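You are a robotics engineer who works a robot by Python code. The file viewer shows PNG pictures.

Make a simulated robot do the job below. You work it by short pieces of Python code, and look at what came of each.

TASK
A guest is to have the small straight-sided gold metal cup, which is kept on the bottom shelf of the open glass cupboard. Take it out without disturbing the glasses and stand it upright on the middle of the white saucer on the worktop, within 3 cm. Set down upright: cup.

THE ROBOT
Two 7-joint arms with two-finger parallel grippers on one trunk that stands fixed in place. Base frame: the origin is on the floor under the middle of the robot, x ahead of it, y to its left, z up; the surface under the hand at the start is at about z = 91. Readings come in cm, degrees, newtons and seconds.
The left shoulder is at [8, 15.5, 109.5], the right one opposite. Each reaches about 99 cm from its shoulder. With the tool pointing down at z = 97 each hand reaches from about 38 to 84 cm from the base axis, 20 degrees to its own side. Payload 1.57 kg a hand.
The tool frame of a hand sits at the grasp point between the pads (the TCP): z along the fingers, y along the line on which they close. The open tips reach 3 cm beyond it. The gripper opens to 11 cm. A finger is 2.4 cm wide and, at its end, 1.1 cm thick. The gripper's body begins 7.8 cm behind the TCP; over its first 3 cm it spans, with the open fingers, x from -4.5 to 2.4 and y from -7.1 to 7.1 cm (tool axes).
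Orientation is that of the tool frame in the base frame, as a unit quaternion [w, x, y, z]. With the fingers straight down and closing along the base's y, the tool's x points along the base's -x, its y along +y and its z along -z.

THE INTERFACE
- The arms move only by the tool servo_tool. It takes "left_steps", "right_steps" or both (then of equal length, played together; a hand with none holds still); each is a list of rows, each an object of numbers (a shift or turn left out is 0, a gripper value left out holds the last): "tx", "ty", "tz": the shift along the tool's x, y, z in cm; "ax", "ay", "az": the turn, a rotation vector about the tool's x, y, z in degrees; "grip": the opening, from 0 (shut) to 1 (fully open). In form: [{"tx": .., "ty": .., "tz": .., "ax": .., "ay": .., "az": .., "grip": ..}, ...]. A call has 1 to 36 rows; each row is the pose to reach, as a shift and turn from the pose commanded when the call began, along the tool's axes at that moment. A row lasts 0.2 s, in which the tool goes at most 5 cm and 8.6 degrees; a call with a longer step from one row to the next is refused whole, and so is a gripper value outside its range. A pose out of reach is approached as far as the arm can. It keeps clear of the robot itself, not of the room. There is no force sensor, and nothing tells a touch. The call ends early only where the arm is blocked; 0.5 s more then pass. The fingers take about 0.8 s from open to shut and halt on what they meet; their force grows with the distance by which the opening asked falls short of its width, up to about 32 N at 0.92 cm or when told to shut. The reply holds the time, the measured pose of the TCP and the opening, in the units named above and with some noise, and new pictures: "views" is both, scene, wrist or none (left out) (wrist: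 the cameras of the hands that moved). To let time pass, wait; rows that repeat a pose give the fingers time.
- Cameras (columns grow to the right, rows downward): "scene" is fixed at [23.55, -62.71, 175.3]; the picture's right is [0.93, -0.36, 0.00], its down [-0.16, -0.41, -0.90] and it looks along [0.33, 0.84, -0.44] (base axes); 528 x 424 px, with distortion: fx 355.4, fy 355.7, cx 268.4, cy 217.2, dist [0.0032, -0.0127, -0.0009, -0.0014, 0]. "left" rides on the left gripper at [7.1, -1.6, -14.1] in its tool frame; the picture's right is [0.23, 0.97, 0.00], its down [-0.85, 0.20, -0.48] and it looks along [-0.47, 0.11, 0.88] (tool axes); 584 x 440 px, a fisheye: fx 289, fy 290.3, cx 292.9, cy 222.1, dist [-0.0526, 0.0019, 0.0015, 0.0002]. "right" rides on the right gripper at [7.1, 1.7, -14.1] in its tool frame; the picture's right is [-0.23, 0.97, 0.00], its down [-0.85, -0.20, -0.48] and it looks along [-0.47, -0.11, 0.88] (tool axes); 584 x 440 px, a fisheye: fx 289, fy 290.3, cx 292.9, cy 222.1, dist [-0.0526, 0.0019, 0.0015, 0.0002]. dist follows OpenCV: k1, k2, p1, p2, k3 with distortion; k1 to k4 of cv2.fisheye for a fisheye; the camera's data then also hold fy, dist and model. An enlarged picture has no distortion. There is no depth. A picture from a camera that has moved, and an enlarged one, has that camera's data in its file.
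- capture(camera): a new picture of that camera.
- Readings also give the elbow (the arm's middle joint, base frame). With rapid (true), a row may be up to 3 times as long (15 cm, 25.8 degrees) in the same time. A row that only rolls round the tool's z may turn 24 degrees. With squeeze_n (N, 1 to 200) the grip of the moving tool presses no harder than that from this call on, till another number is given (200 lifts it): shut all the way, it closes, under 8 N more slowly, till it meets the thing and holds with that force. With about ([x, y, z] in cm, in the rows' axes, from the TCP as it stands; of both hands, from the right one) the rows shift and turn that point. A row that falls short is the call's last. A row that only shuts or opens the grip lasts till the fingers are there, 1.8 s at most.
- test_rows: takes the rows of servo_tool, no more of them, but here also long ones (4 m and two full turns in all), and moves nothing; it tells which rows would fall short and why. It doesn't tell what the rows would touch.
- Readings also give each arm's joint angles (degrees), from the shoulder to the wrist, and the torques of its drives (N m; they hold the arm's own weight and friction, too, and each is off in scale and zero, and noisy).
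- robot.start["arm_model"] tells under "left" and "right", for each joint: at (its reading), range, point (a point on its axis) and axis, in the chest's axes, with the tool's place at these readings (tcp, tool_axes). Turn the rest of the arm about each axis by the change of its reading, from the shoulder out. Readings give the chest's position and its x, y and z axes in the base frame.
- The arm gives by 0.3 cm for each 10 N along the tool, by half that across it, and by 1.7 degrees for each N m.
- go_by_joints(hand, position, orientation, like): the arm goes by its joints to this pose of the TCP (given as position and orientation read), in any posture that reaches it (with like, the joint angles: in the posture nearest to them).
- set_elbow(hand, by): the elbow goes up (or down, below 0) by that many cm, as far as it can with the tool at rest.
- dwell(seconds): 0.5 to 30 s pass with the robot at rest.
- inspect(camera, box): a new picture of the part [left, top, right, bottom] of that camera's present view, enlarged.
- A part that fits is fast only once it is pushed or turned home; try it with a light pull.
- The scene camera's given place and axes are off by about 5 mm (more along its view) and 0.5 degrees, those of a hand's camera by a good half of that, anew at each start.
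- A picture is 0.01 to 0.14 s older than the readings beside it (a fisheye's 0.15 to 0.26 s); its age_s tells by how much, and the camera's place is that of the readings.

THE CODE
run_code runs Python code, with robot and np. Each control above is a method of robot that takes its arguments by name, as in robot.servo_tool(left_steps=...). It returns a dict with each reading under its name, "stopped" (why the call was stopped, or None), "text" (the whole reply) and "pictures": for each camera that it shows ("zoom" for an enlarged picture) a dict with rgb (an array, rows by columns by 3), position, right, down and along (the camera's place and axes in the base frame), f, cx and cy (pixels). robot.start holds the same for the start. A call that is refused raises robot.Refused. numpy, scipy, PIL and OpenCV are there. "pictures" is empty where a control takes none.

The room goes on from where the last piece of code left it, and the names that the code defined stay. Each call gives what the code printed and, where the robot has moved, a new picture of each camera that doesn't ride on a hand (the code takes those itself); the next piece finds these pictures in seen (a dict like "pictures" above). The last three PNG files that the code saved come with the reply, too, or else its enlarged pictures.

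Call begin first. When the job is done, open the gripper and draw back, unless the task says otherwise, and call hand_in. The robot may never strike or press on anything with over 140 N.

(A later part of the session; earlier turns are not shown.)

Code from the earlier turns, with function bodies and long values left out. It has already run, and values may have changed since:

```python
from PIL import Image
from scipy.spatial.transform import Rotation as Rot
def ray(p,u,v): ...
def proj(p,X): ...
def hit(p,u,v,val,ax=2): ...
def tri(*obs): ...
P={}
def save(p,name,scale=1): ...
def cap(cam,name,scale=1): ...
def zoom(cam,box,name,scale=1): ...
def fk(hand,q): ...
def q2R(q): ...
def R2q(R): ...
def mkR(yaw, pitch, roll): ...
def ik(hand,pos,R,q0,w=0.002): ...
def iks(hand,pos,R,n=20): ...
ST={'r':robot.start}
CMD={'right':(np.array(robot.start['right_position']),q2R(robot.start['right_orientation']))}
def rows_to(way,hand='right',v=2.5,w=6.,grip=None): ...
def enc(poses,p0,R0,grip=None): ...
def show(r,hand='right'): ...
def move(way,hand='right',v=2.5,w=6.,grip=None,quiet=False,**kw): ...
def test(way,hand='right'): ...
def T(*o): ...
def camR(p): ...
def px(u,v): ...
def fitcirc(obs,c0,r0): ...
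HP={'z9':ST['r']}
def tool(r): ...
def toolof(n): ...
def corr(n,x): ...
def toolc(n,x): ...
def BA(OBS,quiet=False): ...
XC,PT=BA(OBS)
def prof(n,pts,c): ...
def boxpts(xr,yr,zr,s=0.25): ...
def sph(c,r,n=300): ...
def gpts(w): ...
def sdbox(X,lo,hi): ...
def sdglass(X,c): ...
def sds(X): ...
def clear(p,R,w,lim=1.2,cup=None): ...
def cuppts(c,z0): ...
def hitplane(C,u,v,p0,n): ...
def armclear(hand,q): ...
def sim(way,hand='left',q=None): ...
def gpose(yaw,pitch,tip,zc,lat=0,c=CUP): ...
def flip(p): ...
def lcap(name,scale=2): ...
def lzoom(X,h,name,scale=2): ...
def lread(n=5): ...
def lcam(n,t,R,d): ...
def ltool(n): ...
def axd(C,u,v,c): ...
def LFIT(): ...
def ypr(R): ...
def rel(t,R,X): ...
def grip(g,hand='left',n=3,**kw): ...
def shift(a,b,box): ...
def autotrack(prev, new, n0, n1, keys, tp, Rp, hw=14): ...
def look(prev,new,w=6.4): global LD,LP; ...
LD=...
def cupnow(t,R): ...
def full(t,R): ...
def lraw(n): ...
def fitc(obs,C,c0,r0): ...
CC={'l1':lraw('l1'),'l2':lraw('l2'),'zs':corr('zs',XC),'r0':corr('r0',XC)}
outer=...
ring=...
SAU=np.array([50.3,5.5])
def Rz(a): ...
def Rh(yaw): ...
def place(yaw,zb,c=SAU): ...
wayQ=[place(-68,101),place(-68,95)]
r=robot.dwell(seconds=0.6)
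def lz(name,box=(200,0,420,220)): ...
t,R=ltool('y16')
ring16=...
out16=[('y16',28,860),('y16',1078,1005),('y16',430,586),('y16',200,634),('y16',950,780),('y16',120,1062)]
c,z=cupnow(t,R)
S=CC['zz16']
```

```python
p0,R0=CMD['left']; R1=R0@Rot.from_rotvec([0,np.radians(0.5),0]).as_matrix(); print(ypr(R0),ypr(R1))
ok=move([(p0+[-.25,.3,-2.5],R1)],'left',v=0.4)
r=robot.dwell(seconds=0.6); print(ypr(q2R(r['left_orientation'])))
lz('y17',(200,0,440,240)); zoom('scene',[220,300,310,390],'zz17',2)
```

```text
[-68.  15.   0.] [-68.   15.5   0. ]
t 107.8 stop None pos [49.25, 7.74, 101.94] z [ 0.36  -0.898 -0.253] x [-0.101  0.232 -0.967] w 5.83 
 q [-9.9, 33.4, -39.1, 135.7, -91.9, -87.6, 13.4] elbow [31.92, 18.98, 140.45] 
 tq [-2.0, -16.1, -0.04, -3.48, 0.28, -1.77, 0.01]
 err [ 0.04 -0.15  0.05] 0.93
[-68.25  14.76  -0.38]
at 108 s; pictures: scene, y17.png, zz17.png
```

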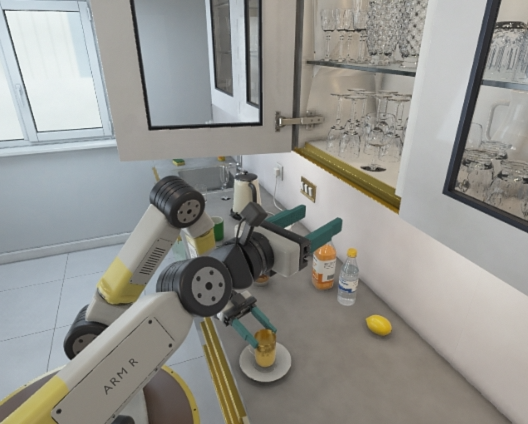

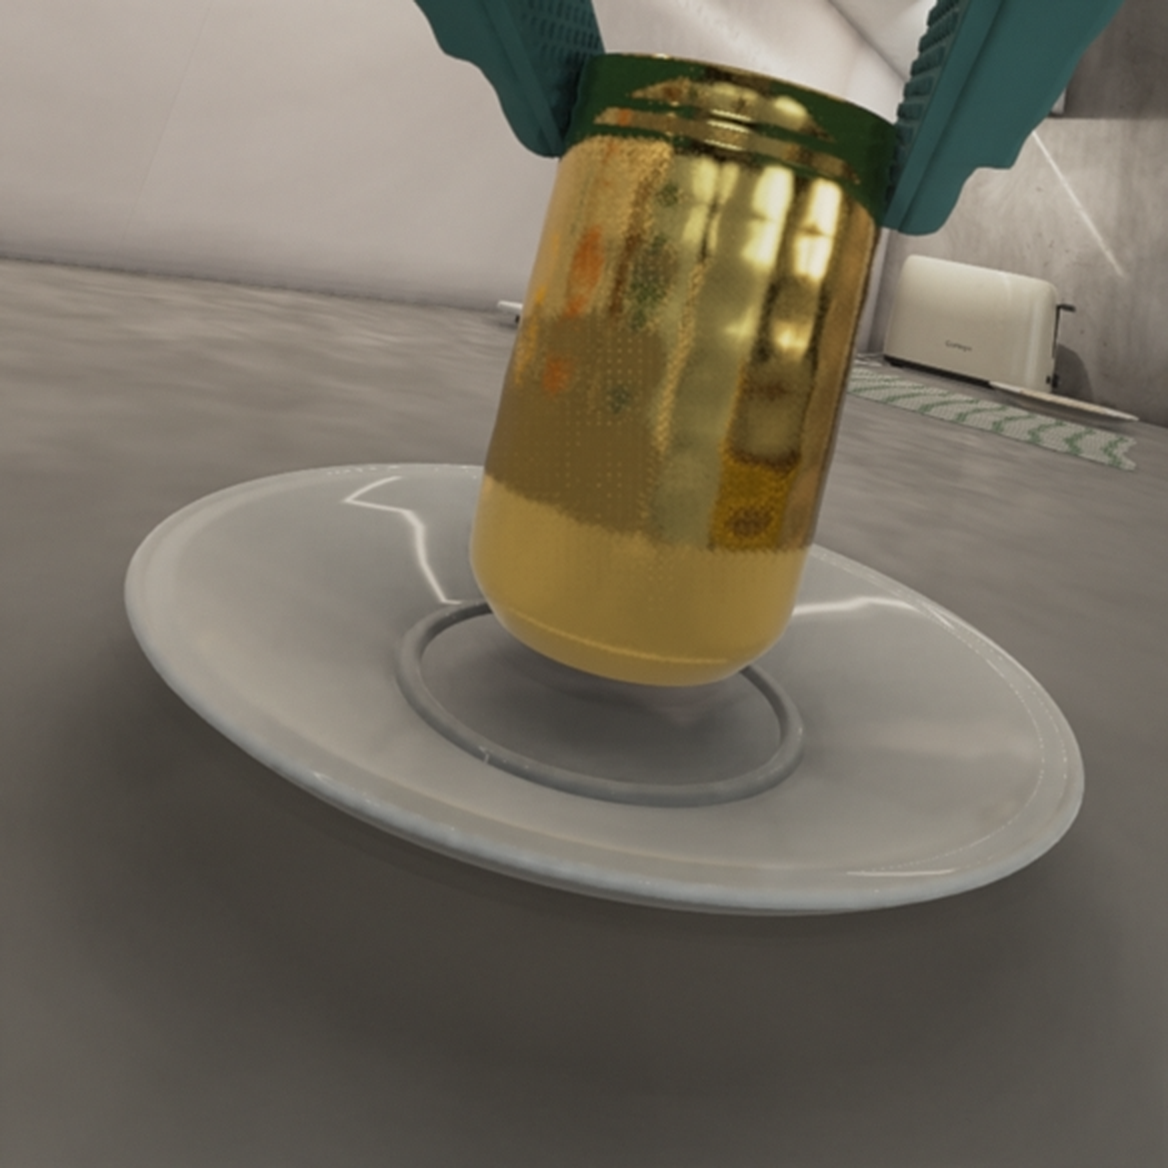

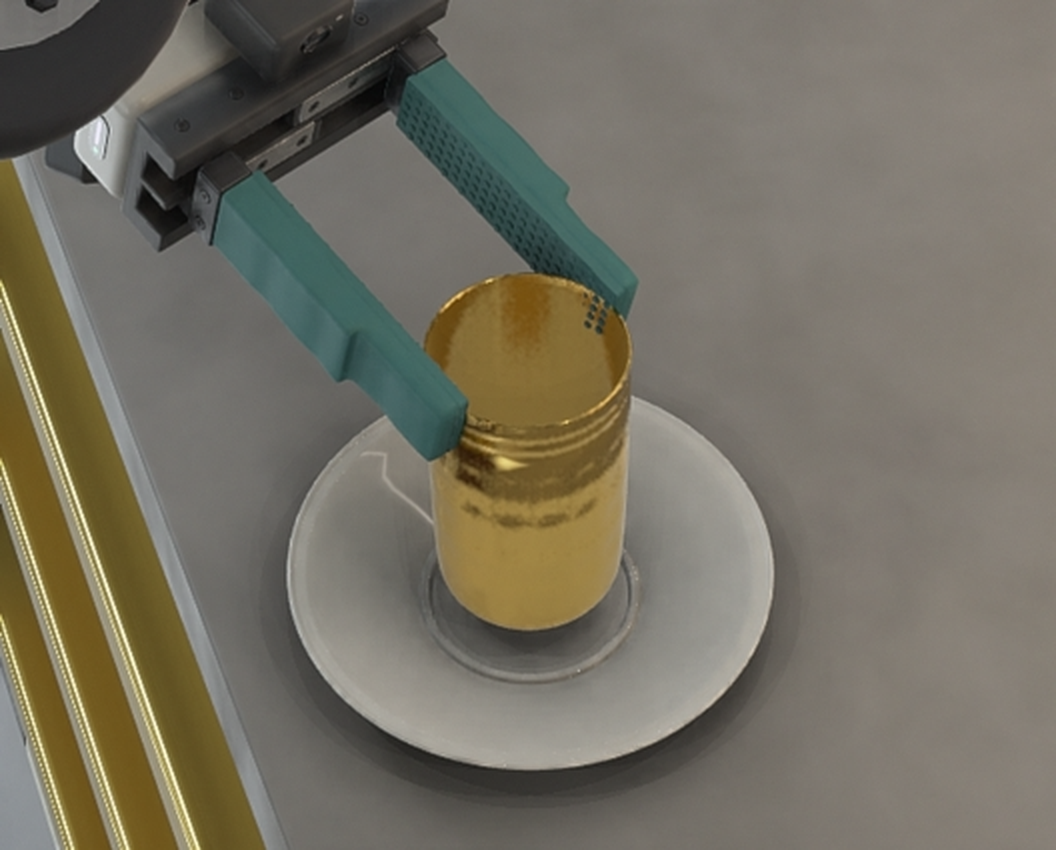

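```python
def down(dz):
    p0,R0=CMD['left']; move([(p0+[0,0,-dz],R0)],'left',v=0.12,quiet=True); r=robot.dwell(seconds=0.5)
    print('cmd z',CMD['left'][0][2].round(2),r['left_position'],ypr(q2R(r['left_orientation'])),r['left_joint torques'],r['left_width'])
for i,dz in enumerate((0.6,0.25,0.2)):
    down(dz); lz('y18_%d'%i,(200,0,440,240))
```

```text
cmd z 101.29 [49.29, 7.5, 101.28] [-68.25  14.76  -0.38] [-2.26, -16.57, -0.21, -3.03, 0.23, -1.67, 0.08] 5.83
cmd z 101.04 [49.37, 7.58, 101.02] [-68.32  14.71  -0.46] [-2.0, -15.38, -0.49, -3.07, 0.22, -1.19, -0.01] 5.83
cmd z 100.84 [49.38, 7.59, 100.99] [-68.33  14.49  -0.51] [-1.6, -12.57, -1.06, -2.47, -0.11, 0.39, -0.05] 5.83
at 113 s; pictures: scene, y18_0.png, y18_1.png, y18_2.png
```

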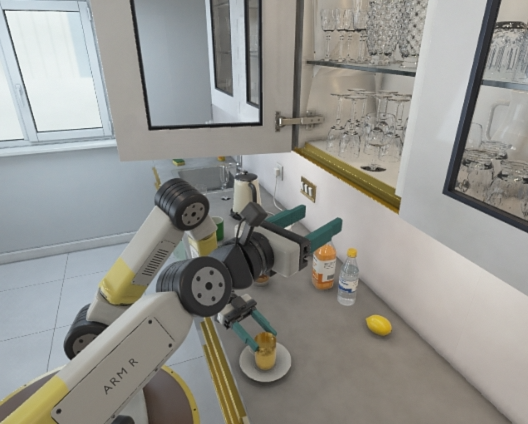

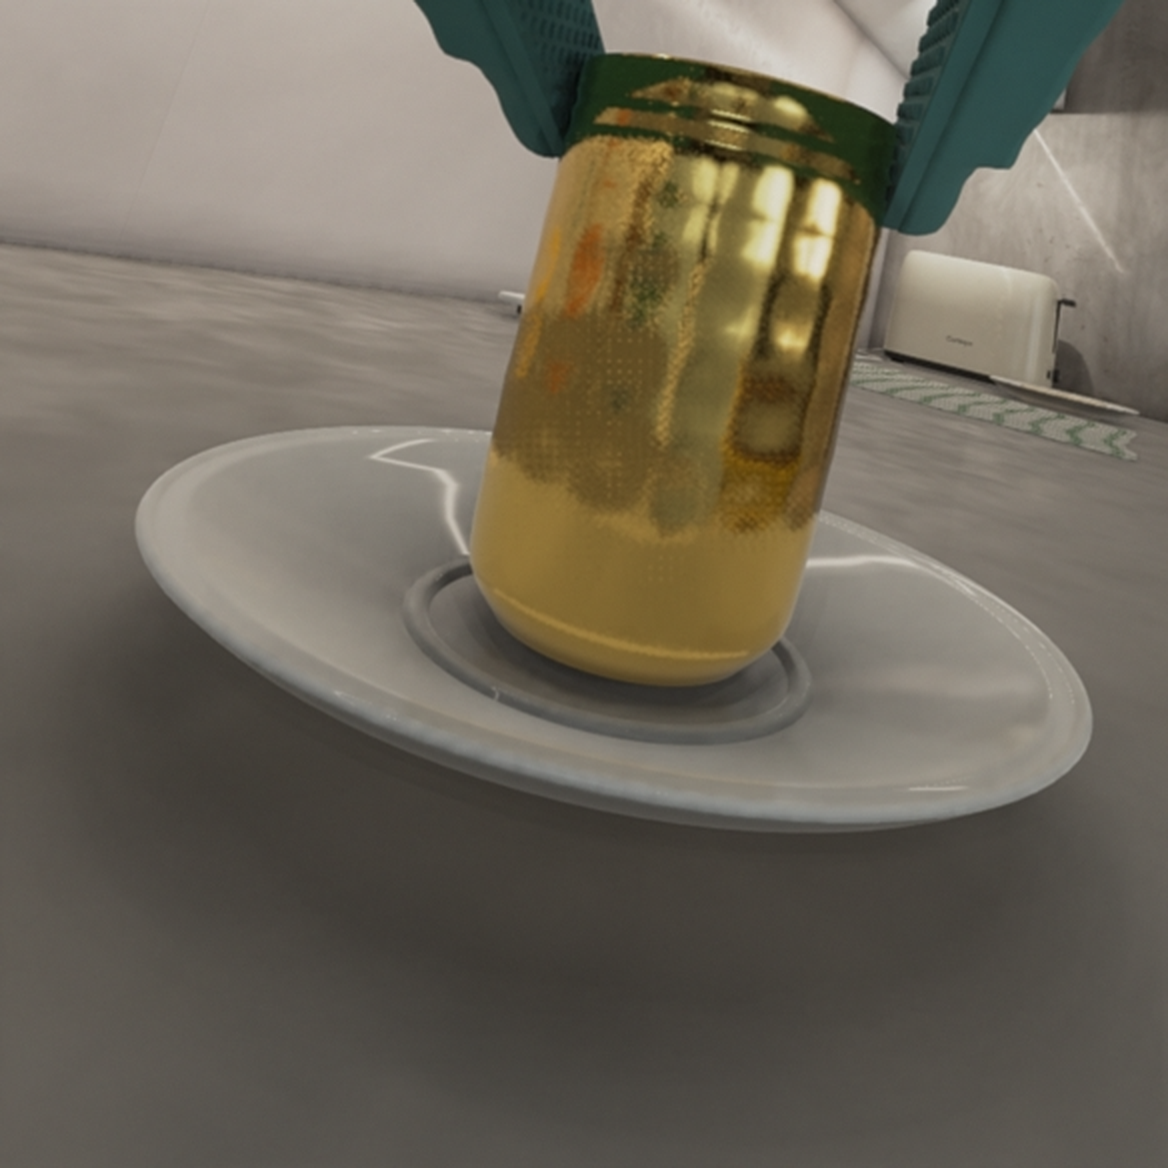

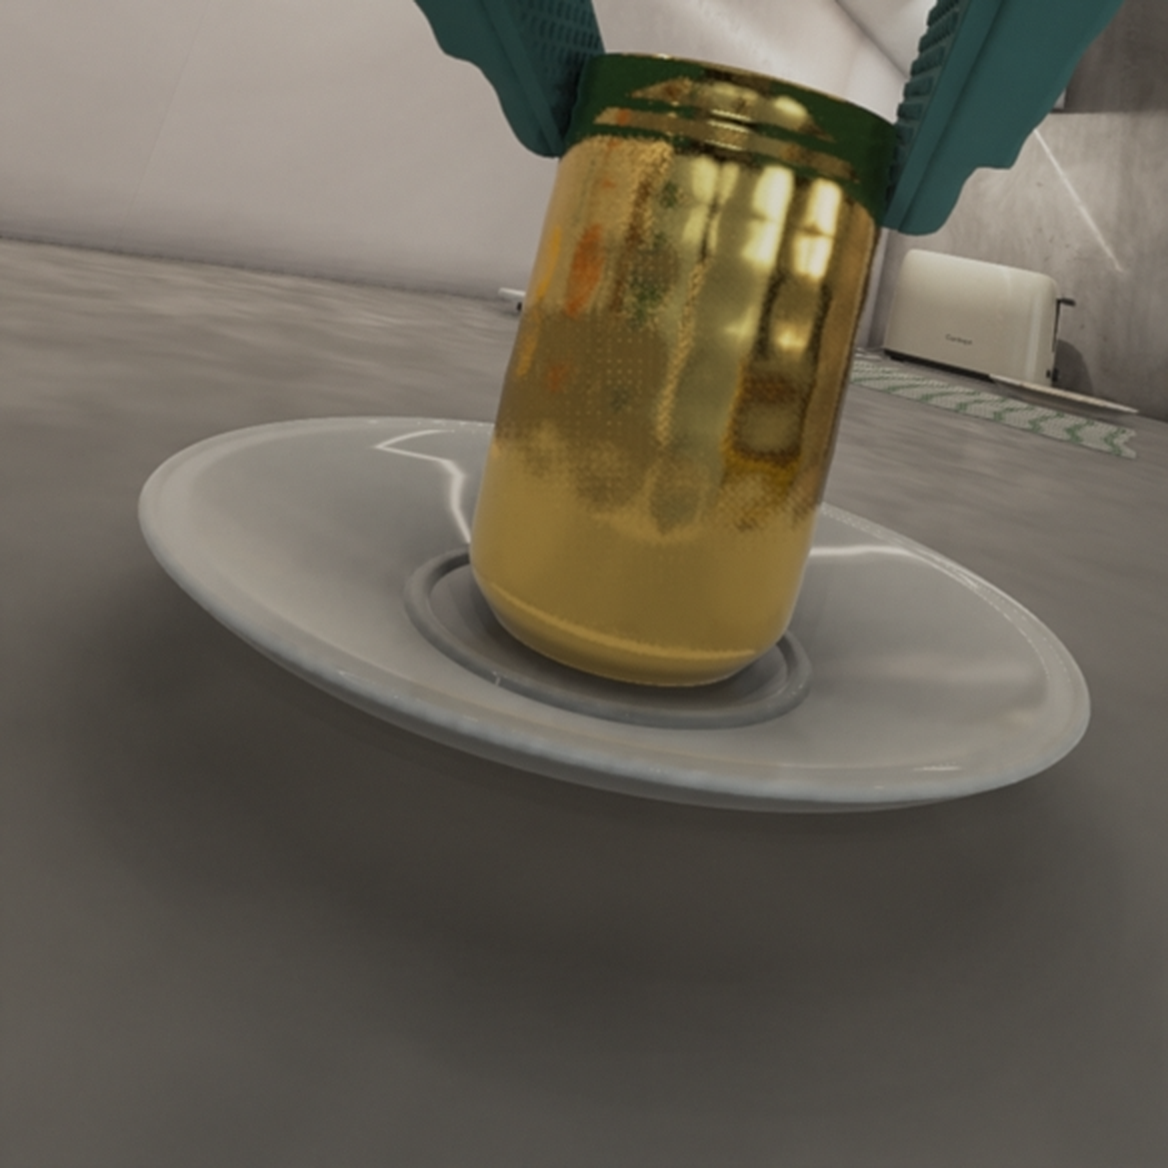

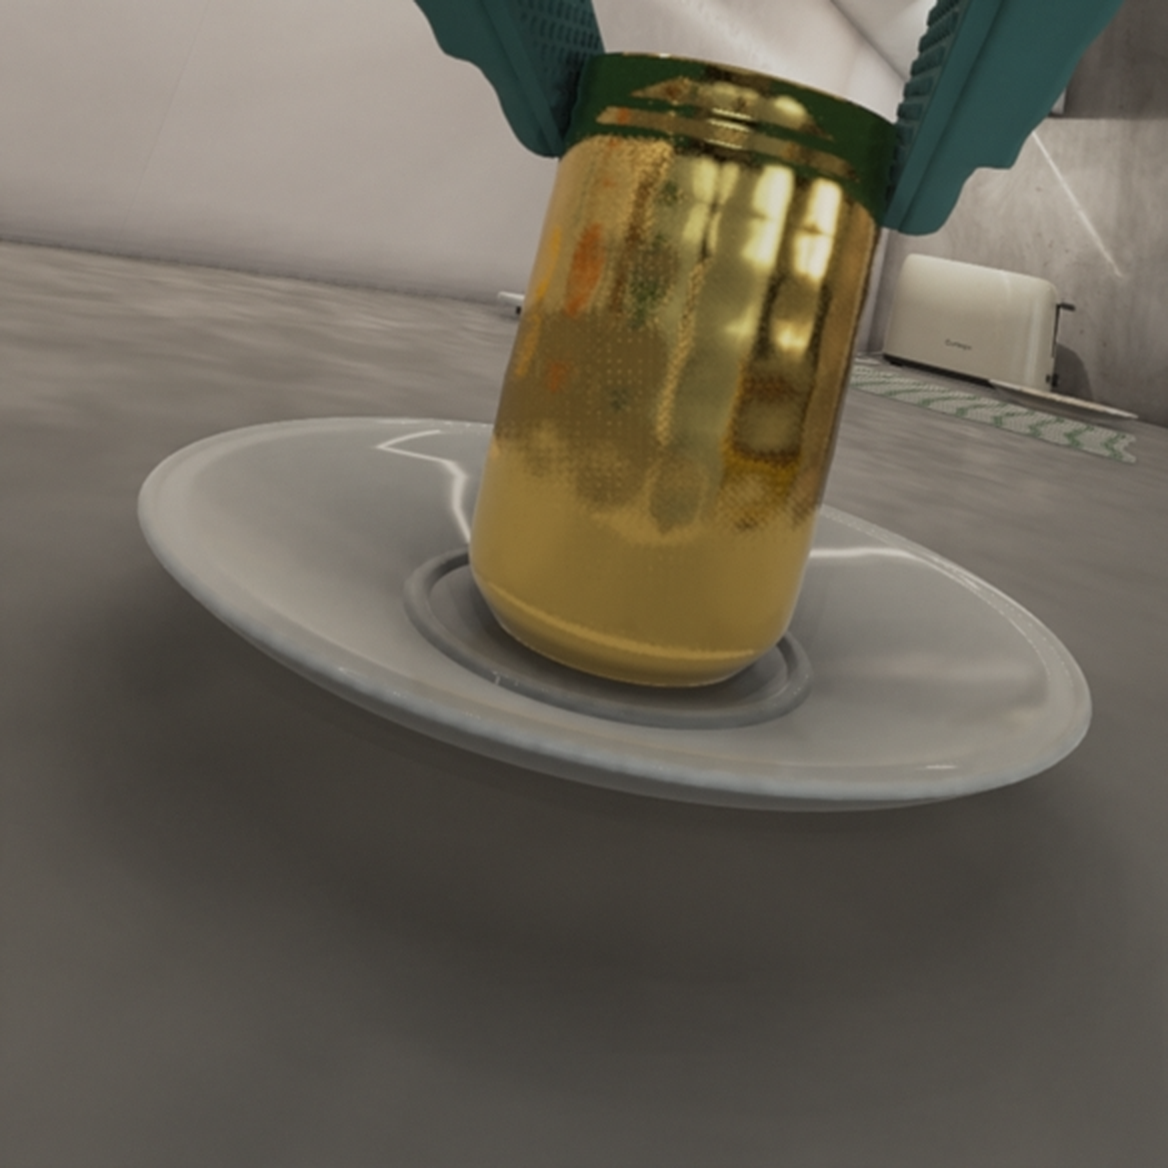

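```python
down(-0.13)
grip(0.62,n=4); grip(1.0,n=5)
p0,R0=CMD['left']
ok=move([(p0+[-0.7,1.8,3],R0),(p0+[-1.5,3.5,9],R0)],'left',v=0.8)
r=robot.dwell(seconds=1.0)
lcap('l19'); zoom('scene',[220,300,310,390],'zz19',2); print('door',armclear('left',r['left_joint angles']))
```

```text
cmd z 100.97 [49.39, 7.57, 101.0] [-68.03  14.67  -0.49] [-1.81, -13.92, -0.71, -2.63, 0.07, -0.25, -0.08] 5.83
width 6.8 None
width 10.99 None
t 119.6 stop None pos [47.78, 11.06, 109.98] z [ 0.358 -0.896 -0.262] x [-0.102  0.242 -0.965] w 10.99 
 q [-12.1, 18.8, -45.1, 134.3, -102.1, -85.2, 26.5] elbow [23.56, 20.76, 145.35] 
 tq [-1.45, -11.52, 0.54, -4.47, 0.58, -1.34, 0.0]
 err [ 0.07 -0.33  0.01] 0.44
door 14.8
at 121 s; pictures: scene, l19.png, zz19.png
```

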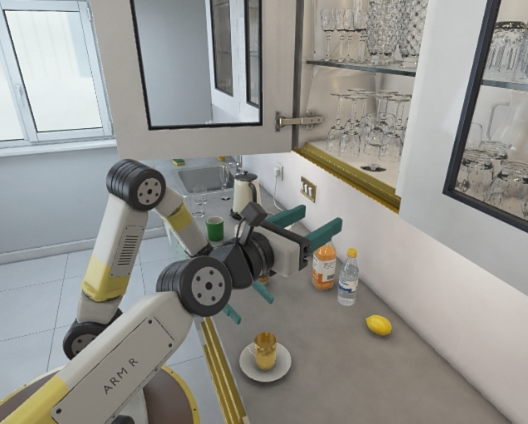

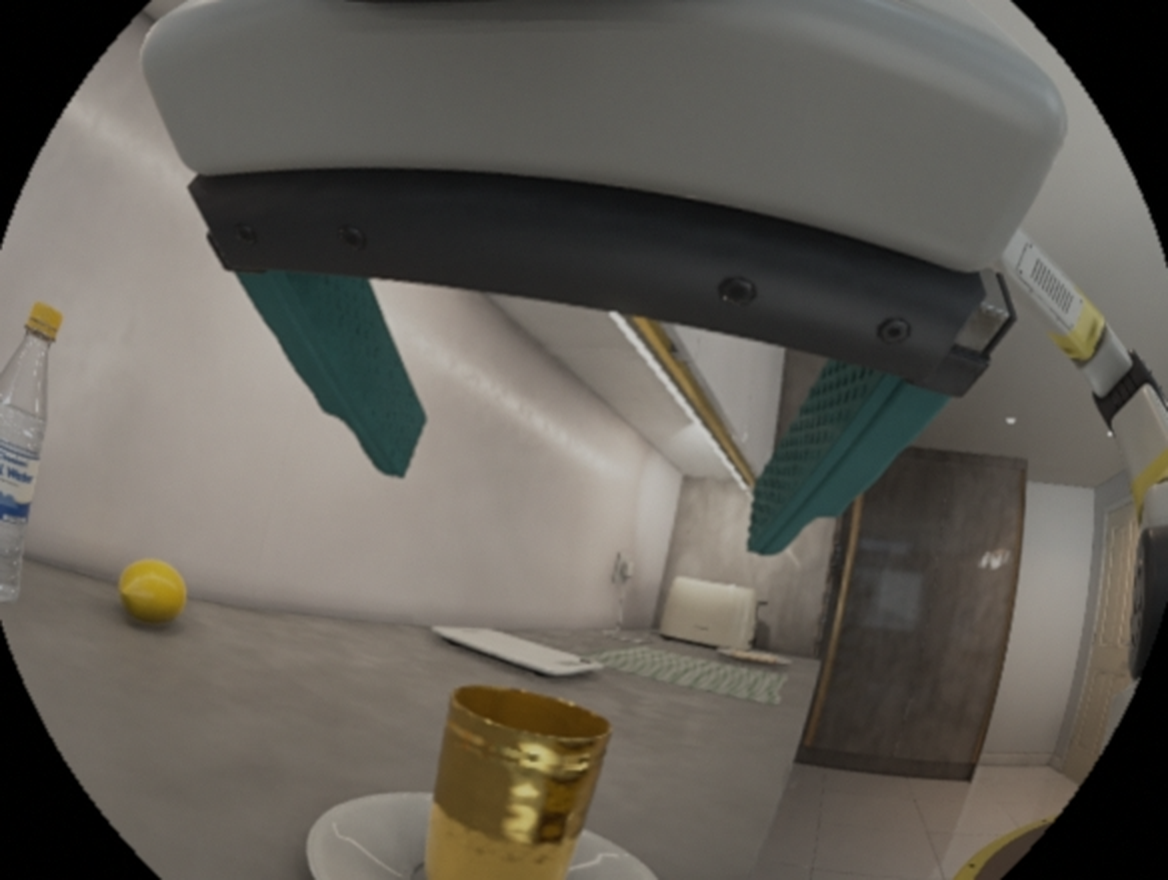

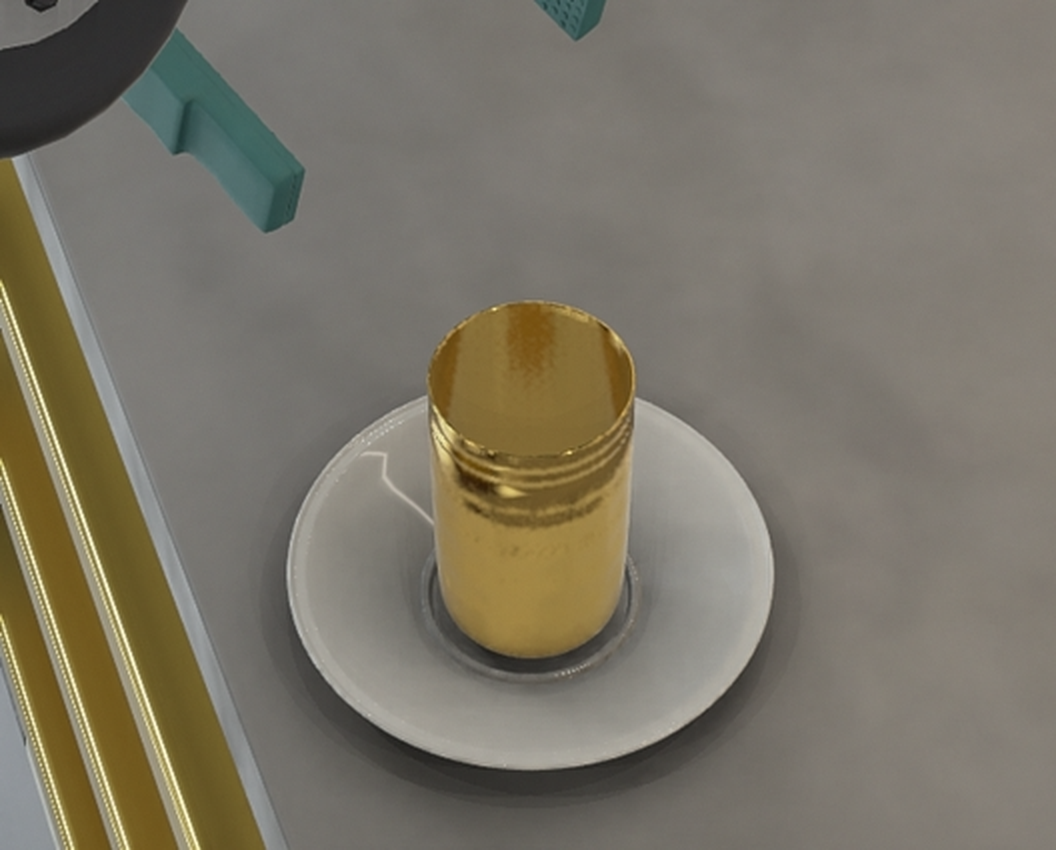

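```python
w_=[([53,11,123],Rh(-42))]; sim(w_)
ok=move(w_,'left',v=1.5,w=4); r=robot.dwell(seconds=2.0); print('door',armclear('left',r['left_joint angles']))
zoom('scene',[220,300,310,390],'zz20',1)
S=corr('zz20',XC); a=hit(S,*px(531,378),91.7+9.14); b=hit(S,*px(530,593),91.9); print('cup rim centre',a.round(2),'ring centre',b.round(2),'offset',np.linalg.norm((a-b)[:2]).round(2))
zoom('scene',[60,60,220,188],'door1',1)
print('door shift',shift('door0','door1',(520,300,1000,600)))
p=robot.inspect(camera='scene',box=[280,85,410,215])['pictures']['zoom']; P['z4b']=p
for nm,b in {'front glass':(400,330,630,490),'feet':(420,15,960,120),'wine glass':(620,170,870,580)}.items(): print(nm,shift('z4','z4b',b))
Image.fromarray(np.hstack([P['z4']['rgb'],p['rgb']])).save('cmp.png')
```

```text
[ 49.  11. 114.] [-17.   9. -45. 136. -98. -74.  35.] 0.0 elb [ 17.  22. 147.] wr [ 38.  31. 121.] door 13.9
[ 51.  11. 119.] [-20.  -1. -41. 136. -93. -60.  44.] 0.0 elb [ 11.  23. 148.] wr [ 36.  29. 125.] door 13.6
[ 53.  11. 123.] [-22.  -9. -34. 135. -89. -44.  51.] 0.0 elb [  6.  25. 148.] wr [ 36.  27. 129.] door 13.8
t 123.0 stop None pos [53.08, 10.88, 122.95] z [ 0.716 -0.651 -0.251] x [-0.191  0.163 -0.968] w 10.99 
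 q [-24.1, -9.6, -36.4, 135.1, -88.8, -44.4, 50.5] elbow [5.82, 25.39, 147.66] 
 tq [-0.2, -4.02, 2.93, -7.43, 0.71, -1.05, 0.0]
 err [ 0.08 -0.12 -0.05] 0.67
door 13.7
cup rim centre [ 50.67   5.76 100.84] ring centre [50.7   5.85 91.9 ] offset 0.09
door shift (array([ 0.002, -0.002], dtype=float32), 0.994)
front glass (array([ 0.008, -0.028], dtype=float32), 0.758)
feet (array([-0.006, -0.001], dtype=float32), 0.99)
wine glass (array([-0.001,  0.   ], dtype=float32), 0.995)
at 125 s; pictures: scene, zz20.png, door1.png, cmp.png
```

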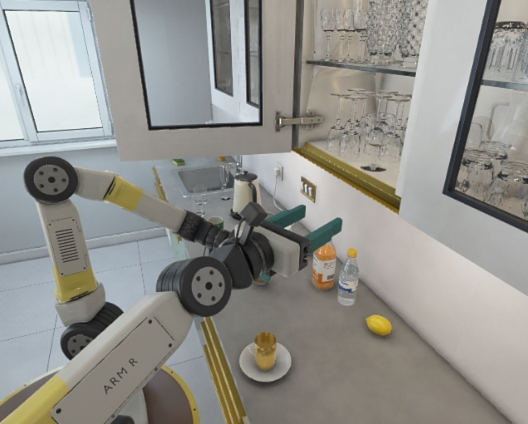

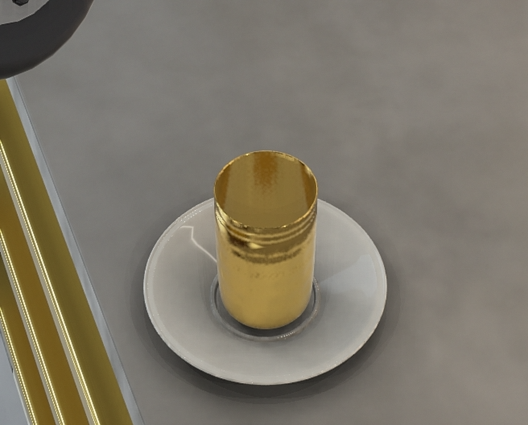

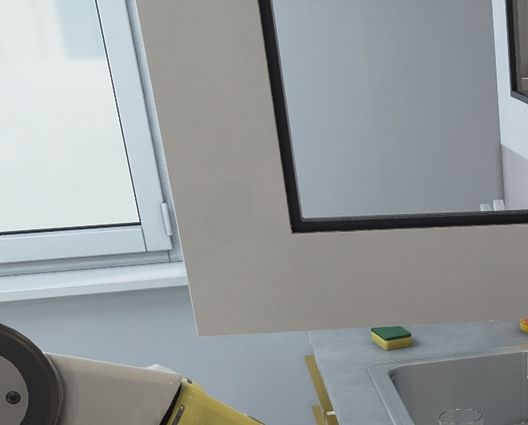

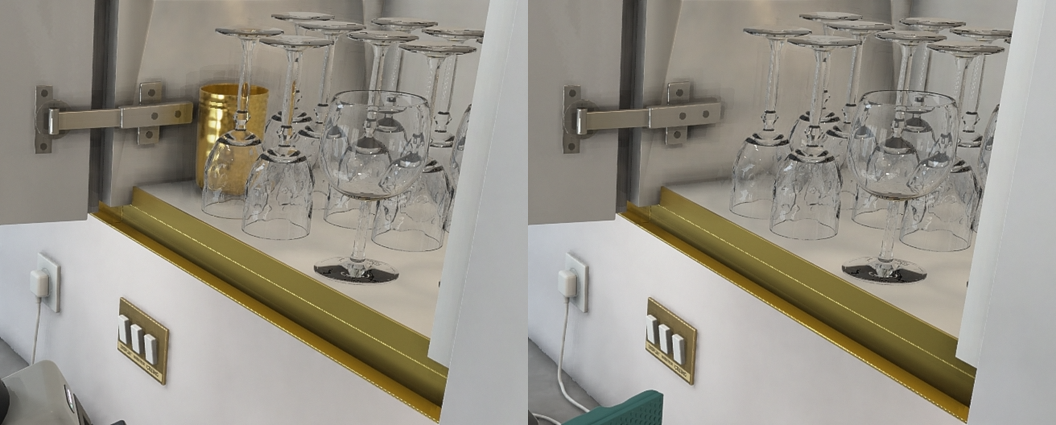

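Request:
hand_in()

```text
Handed in.
```

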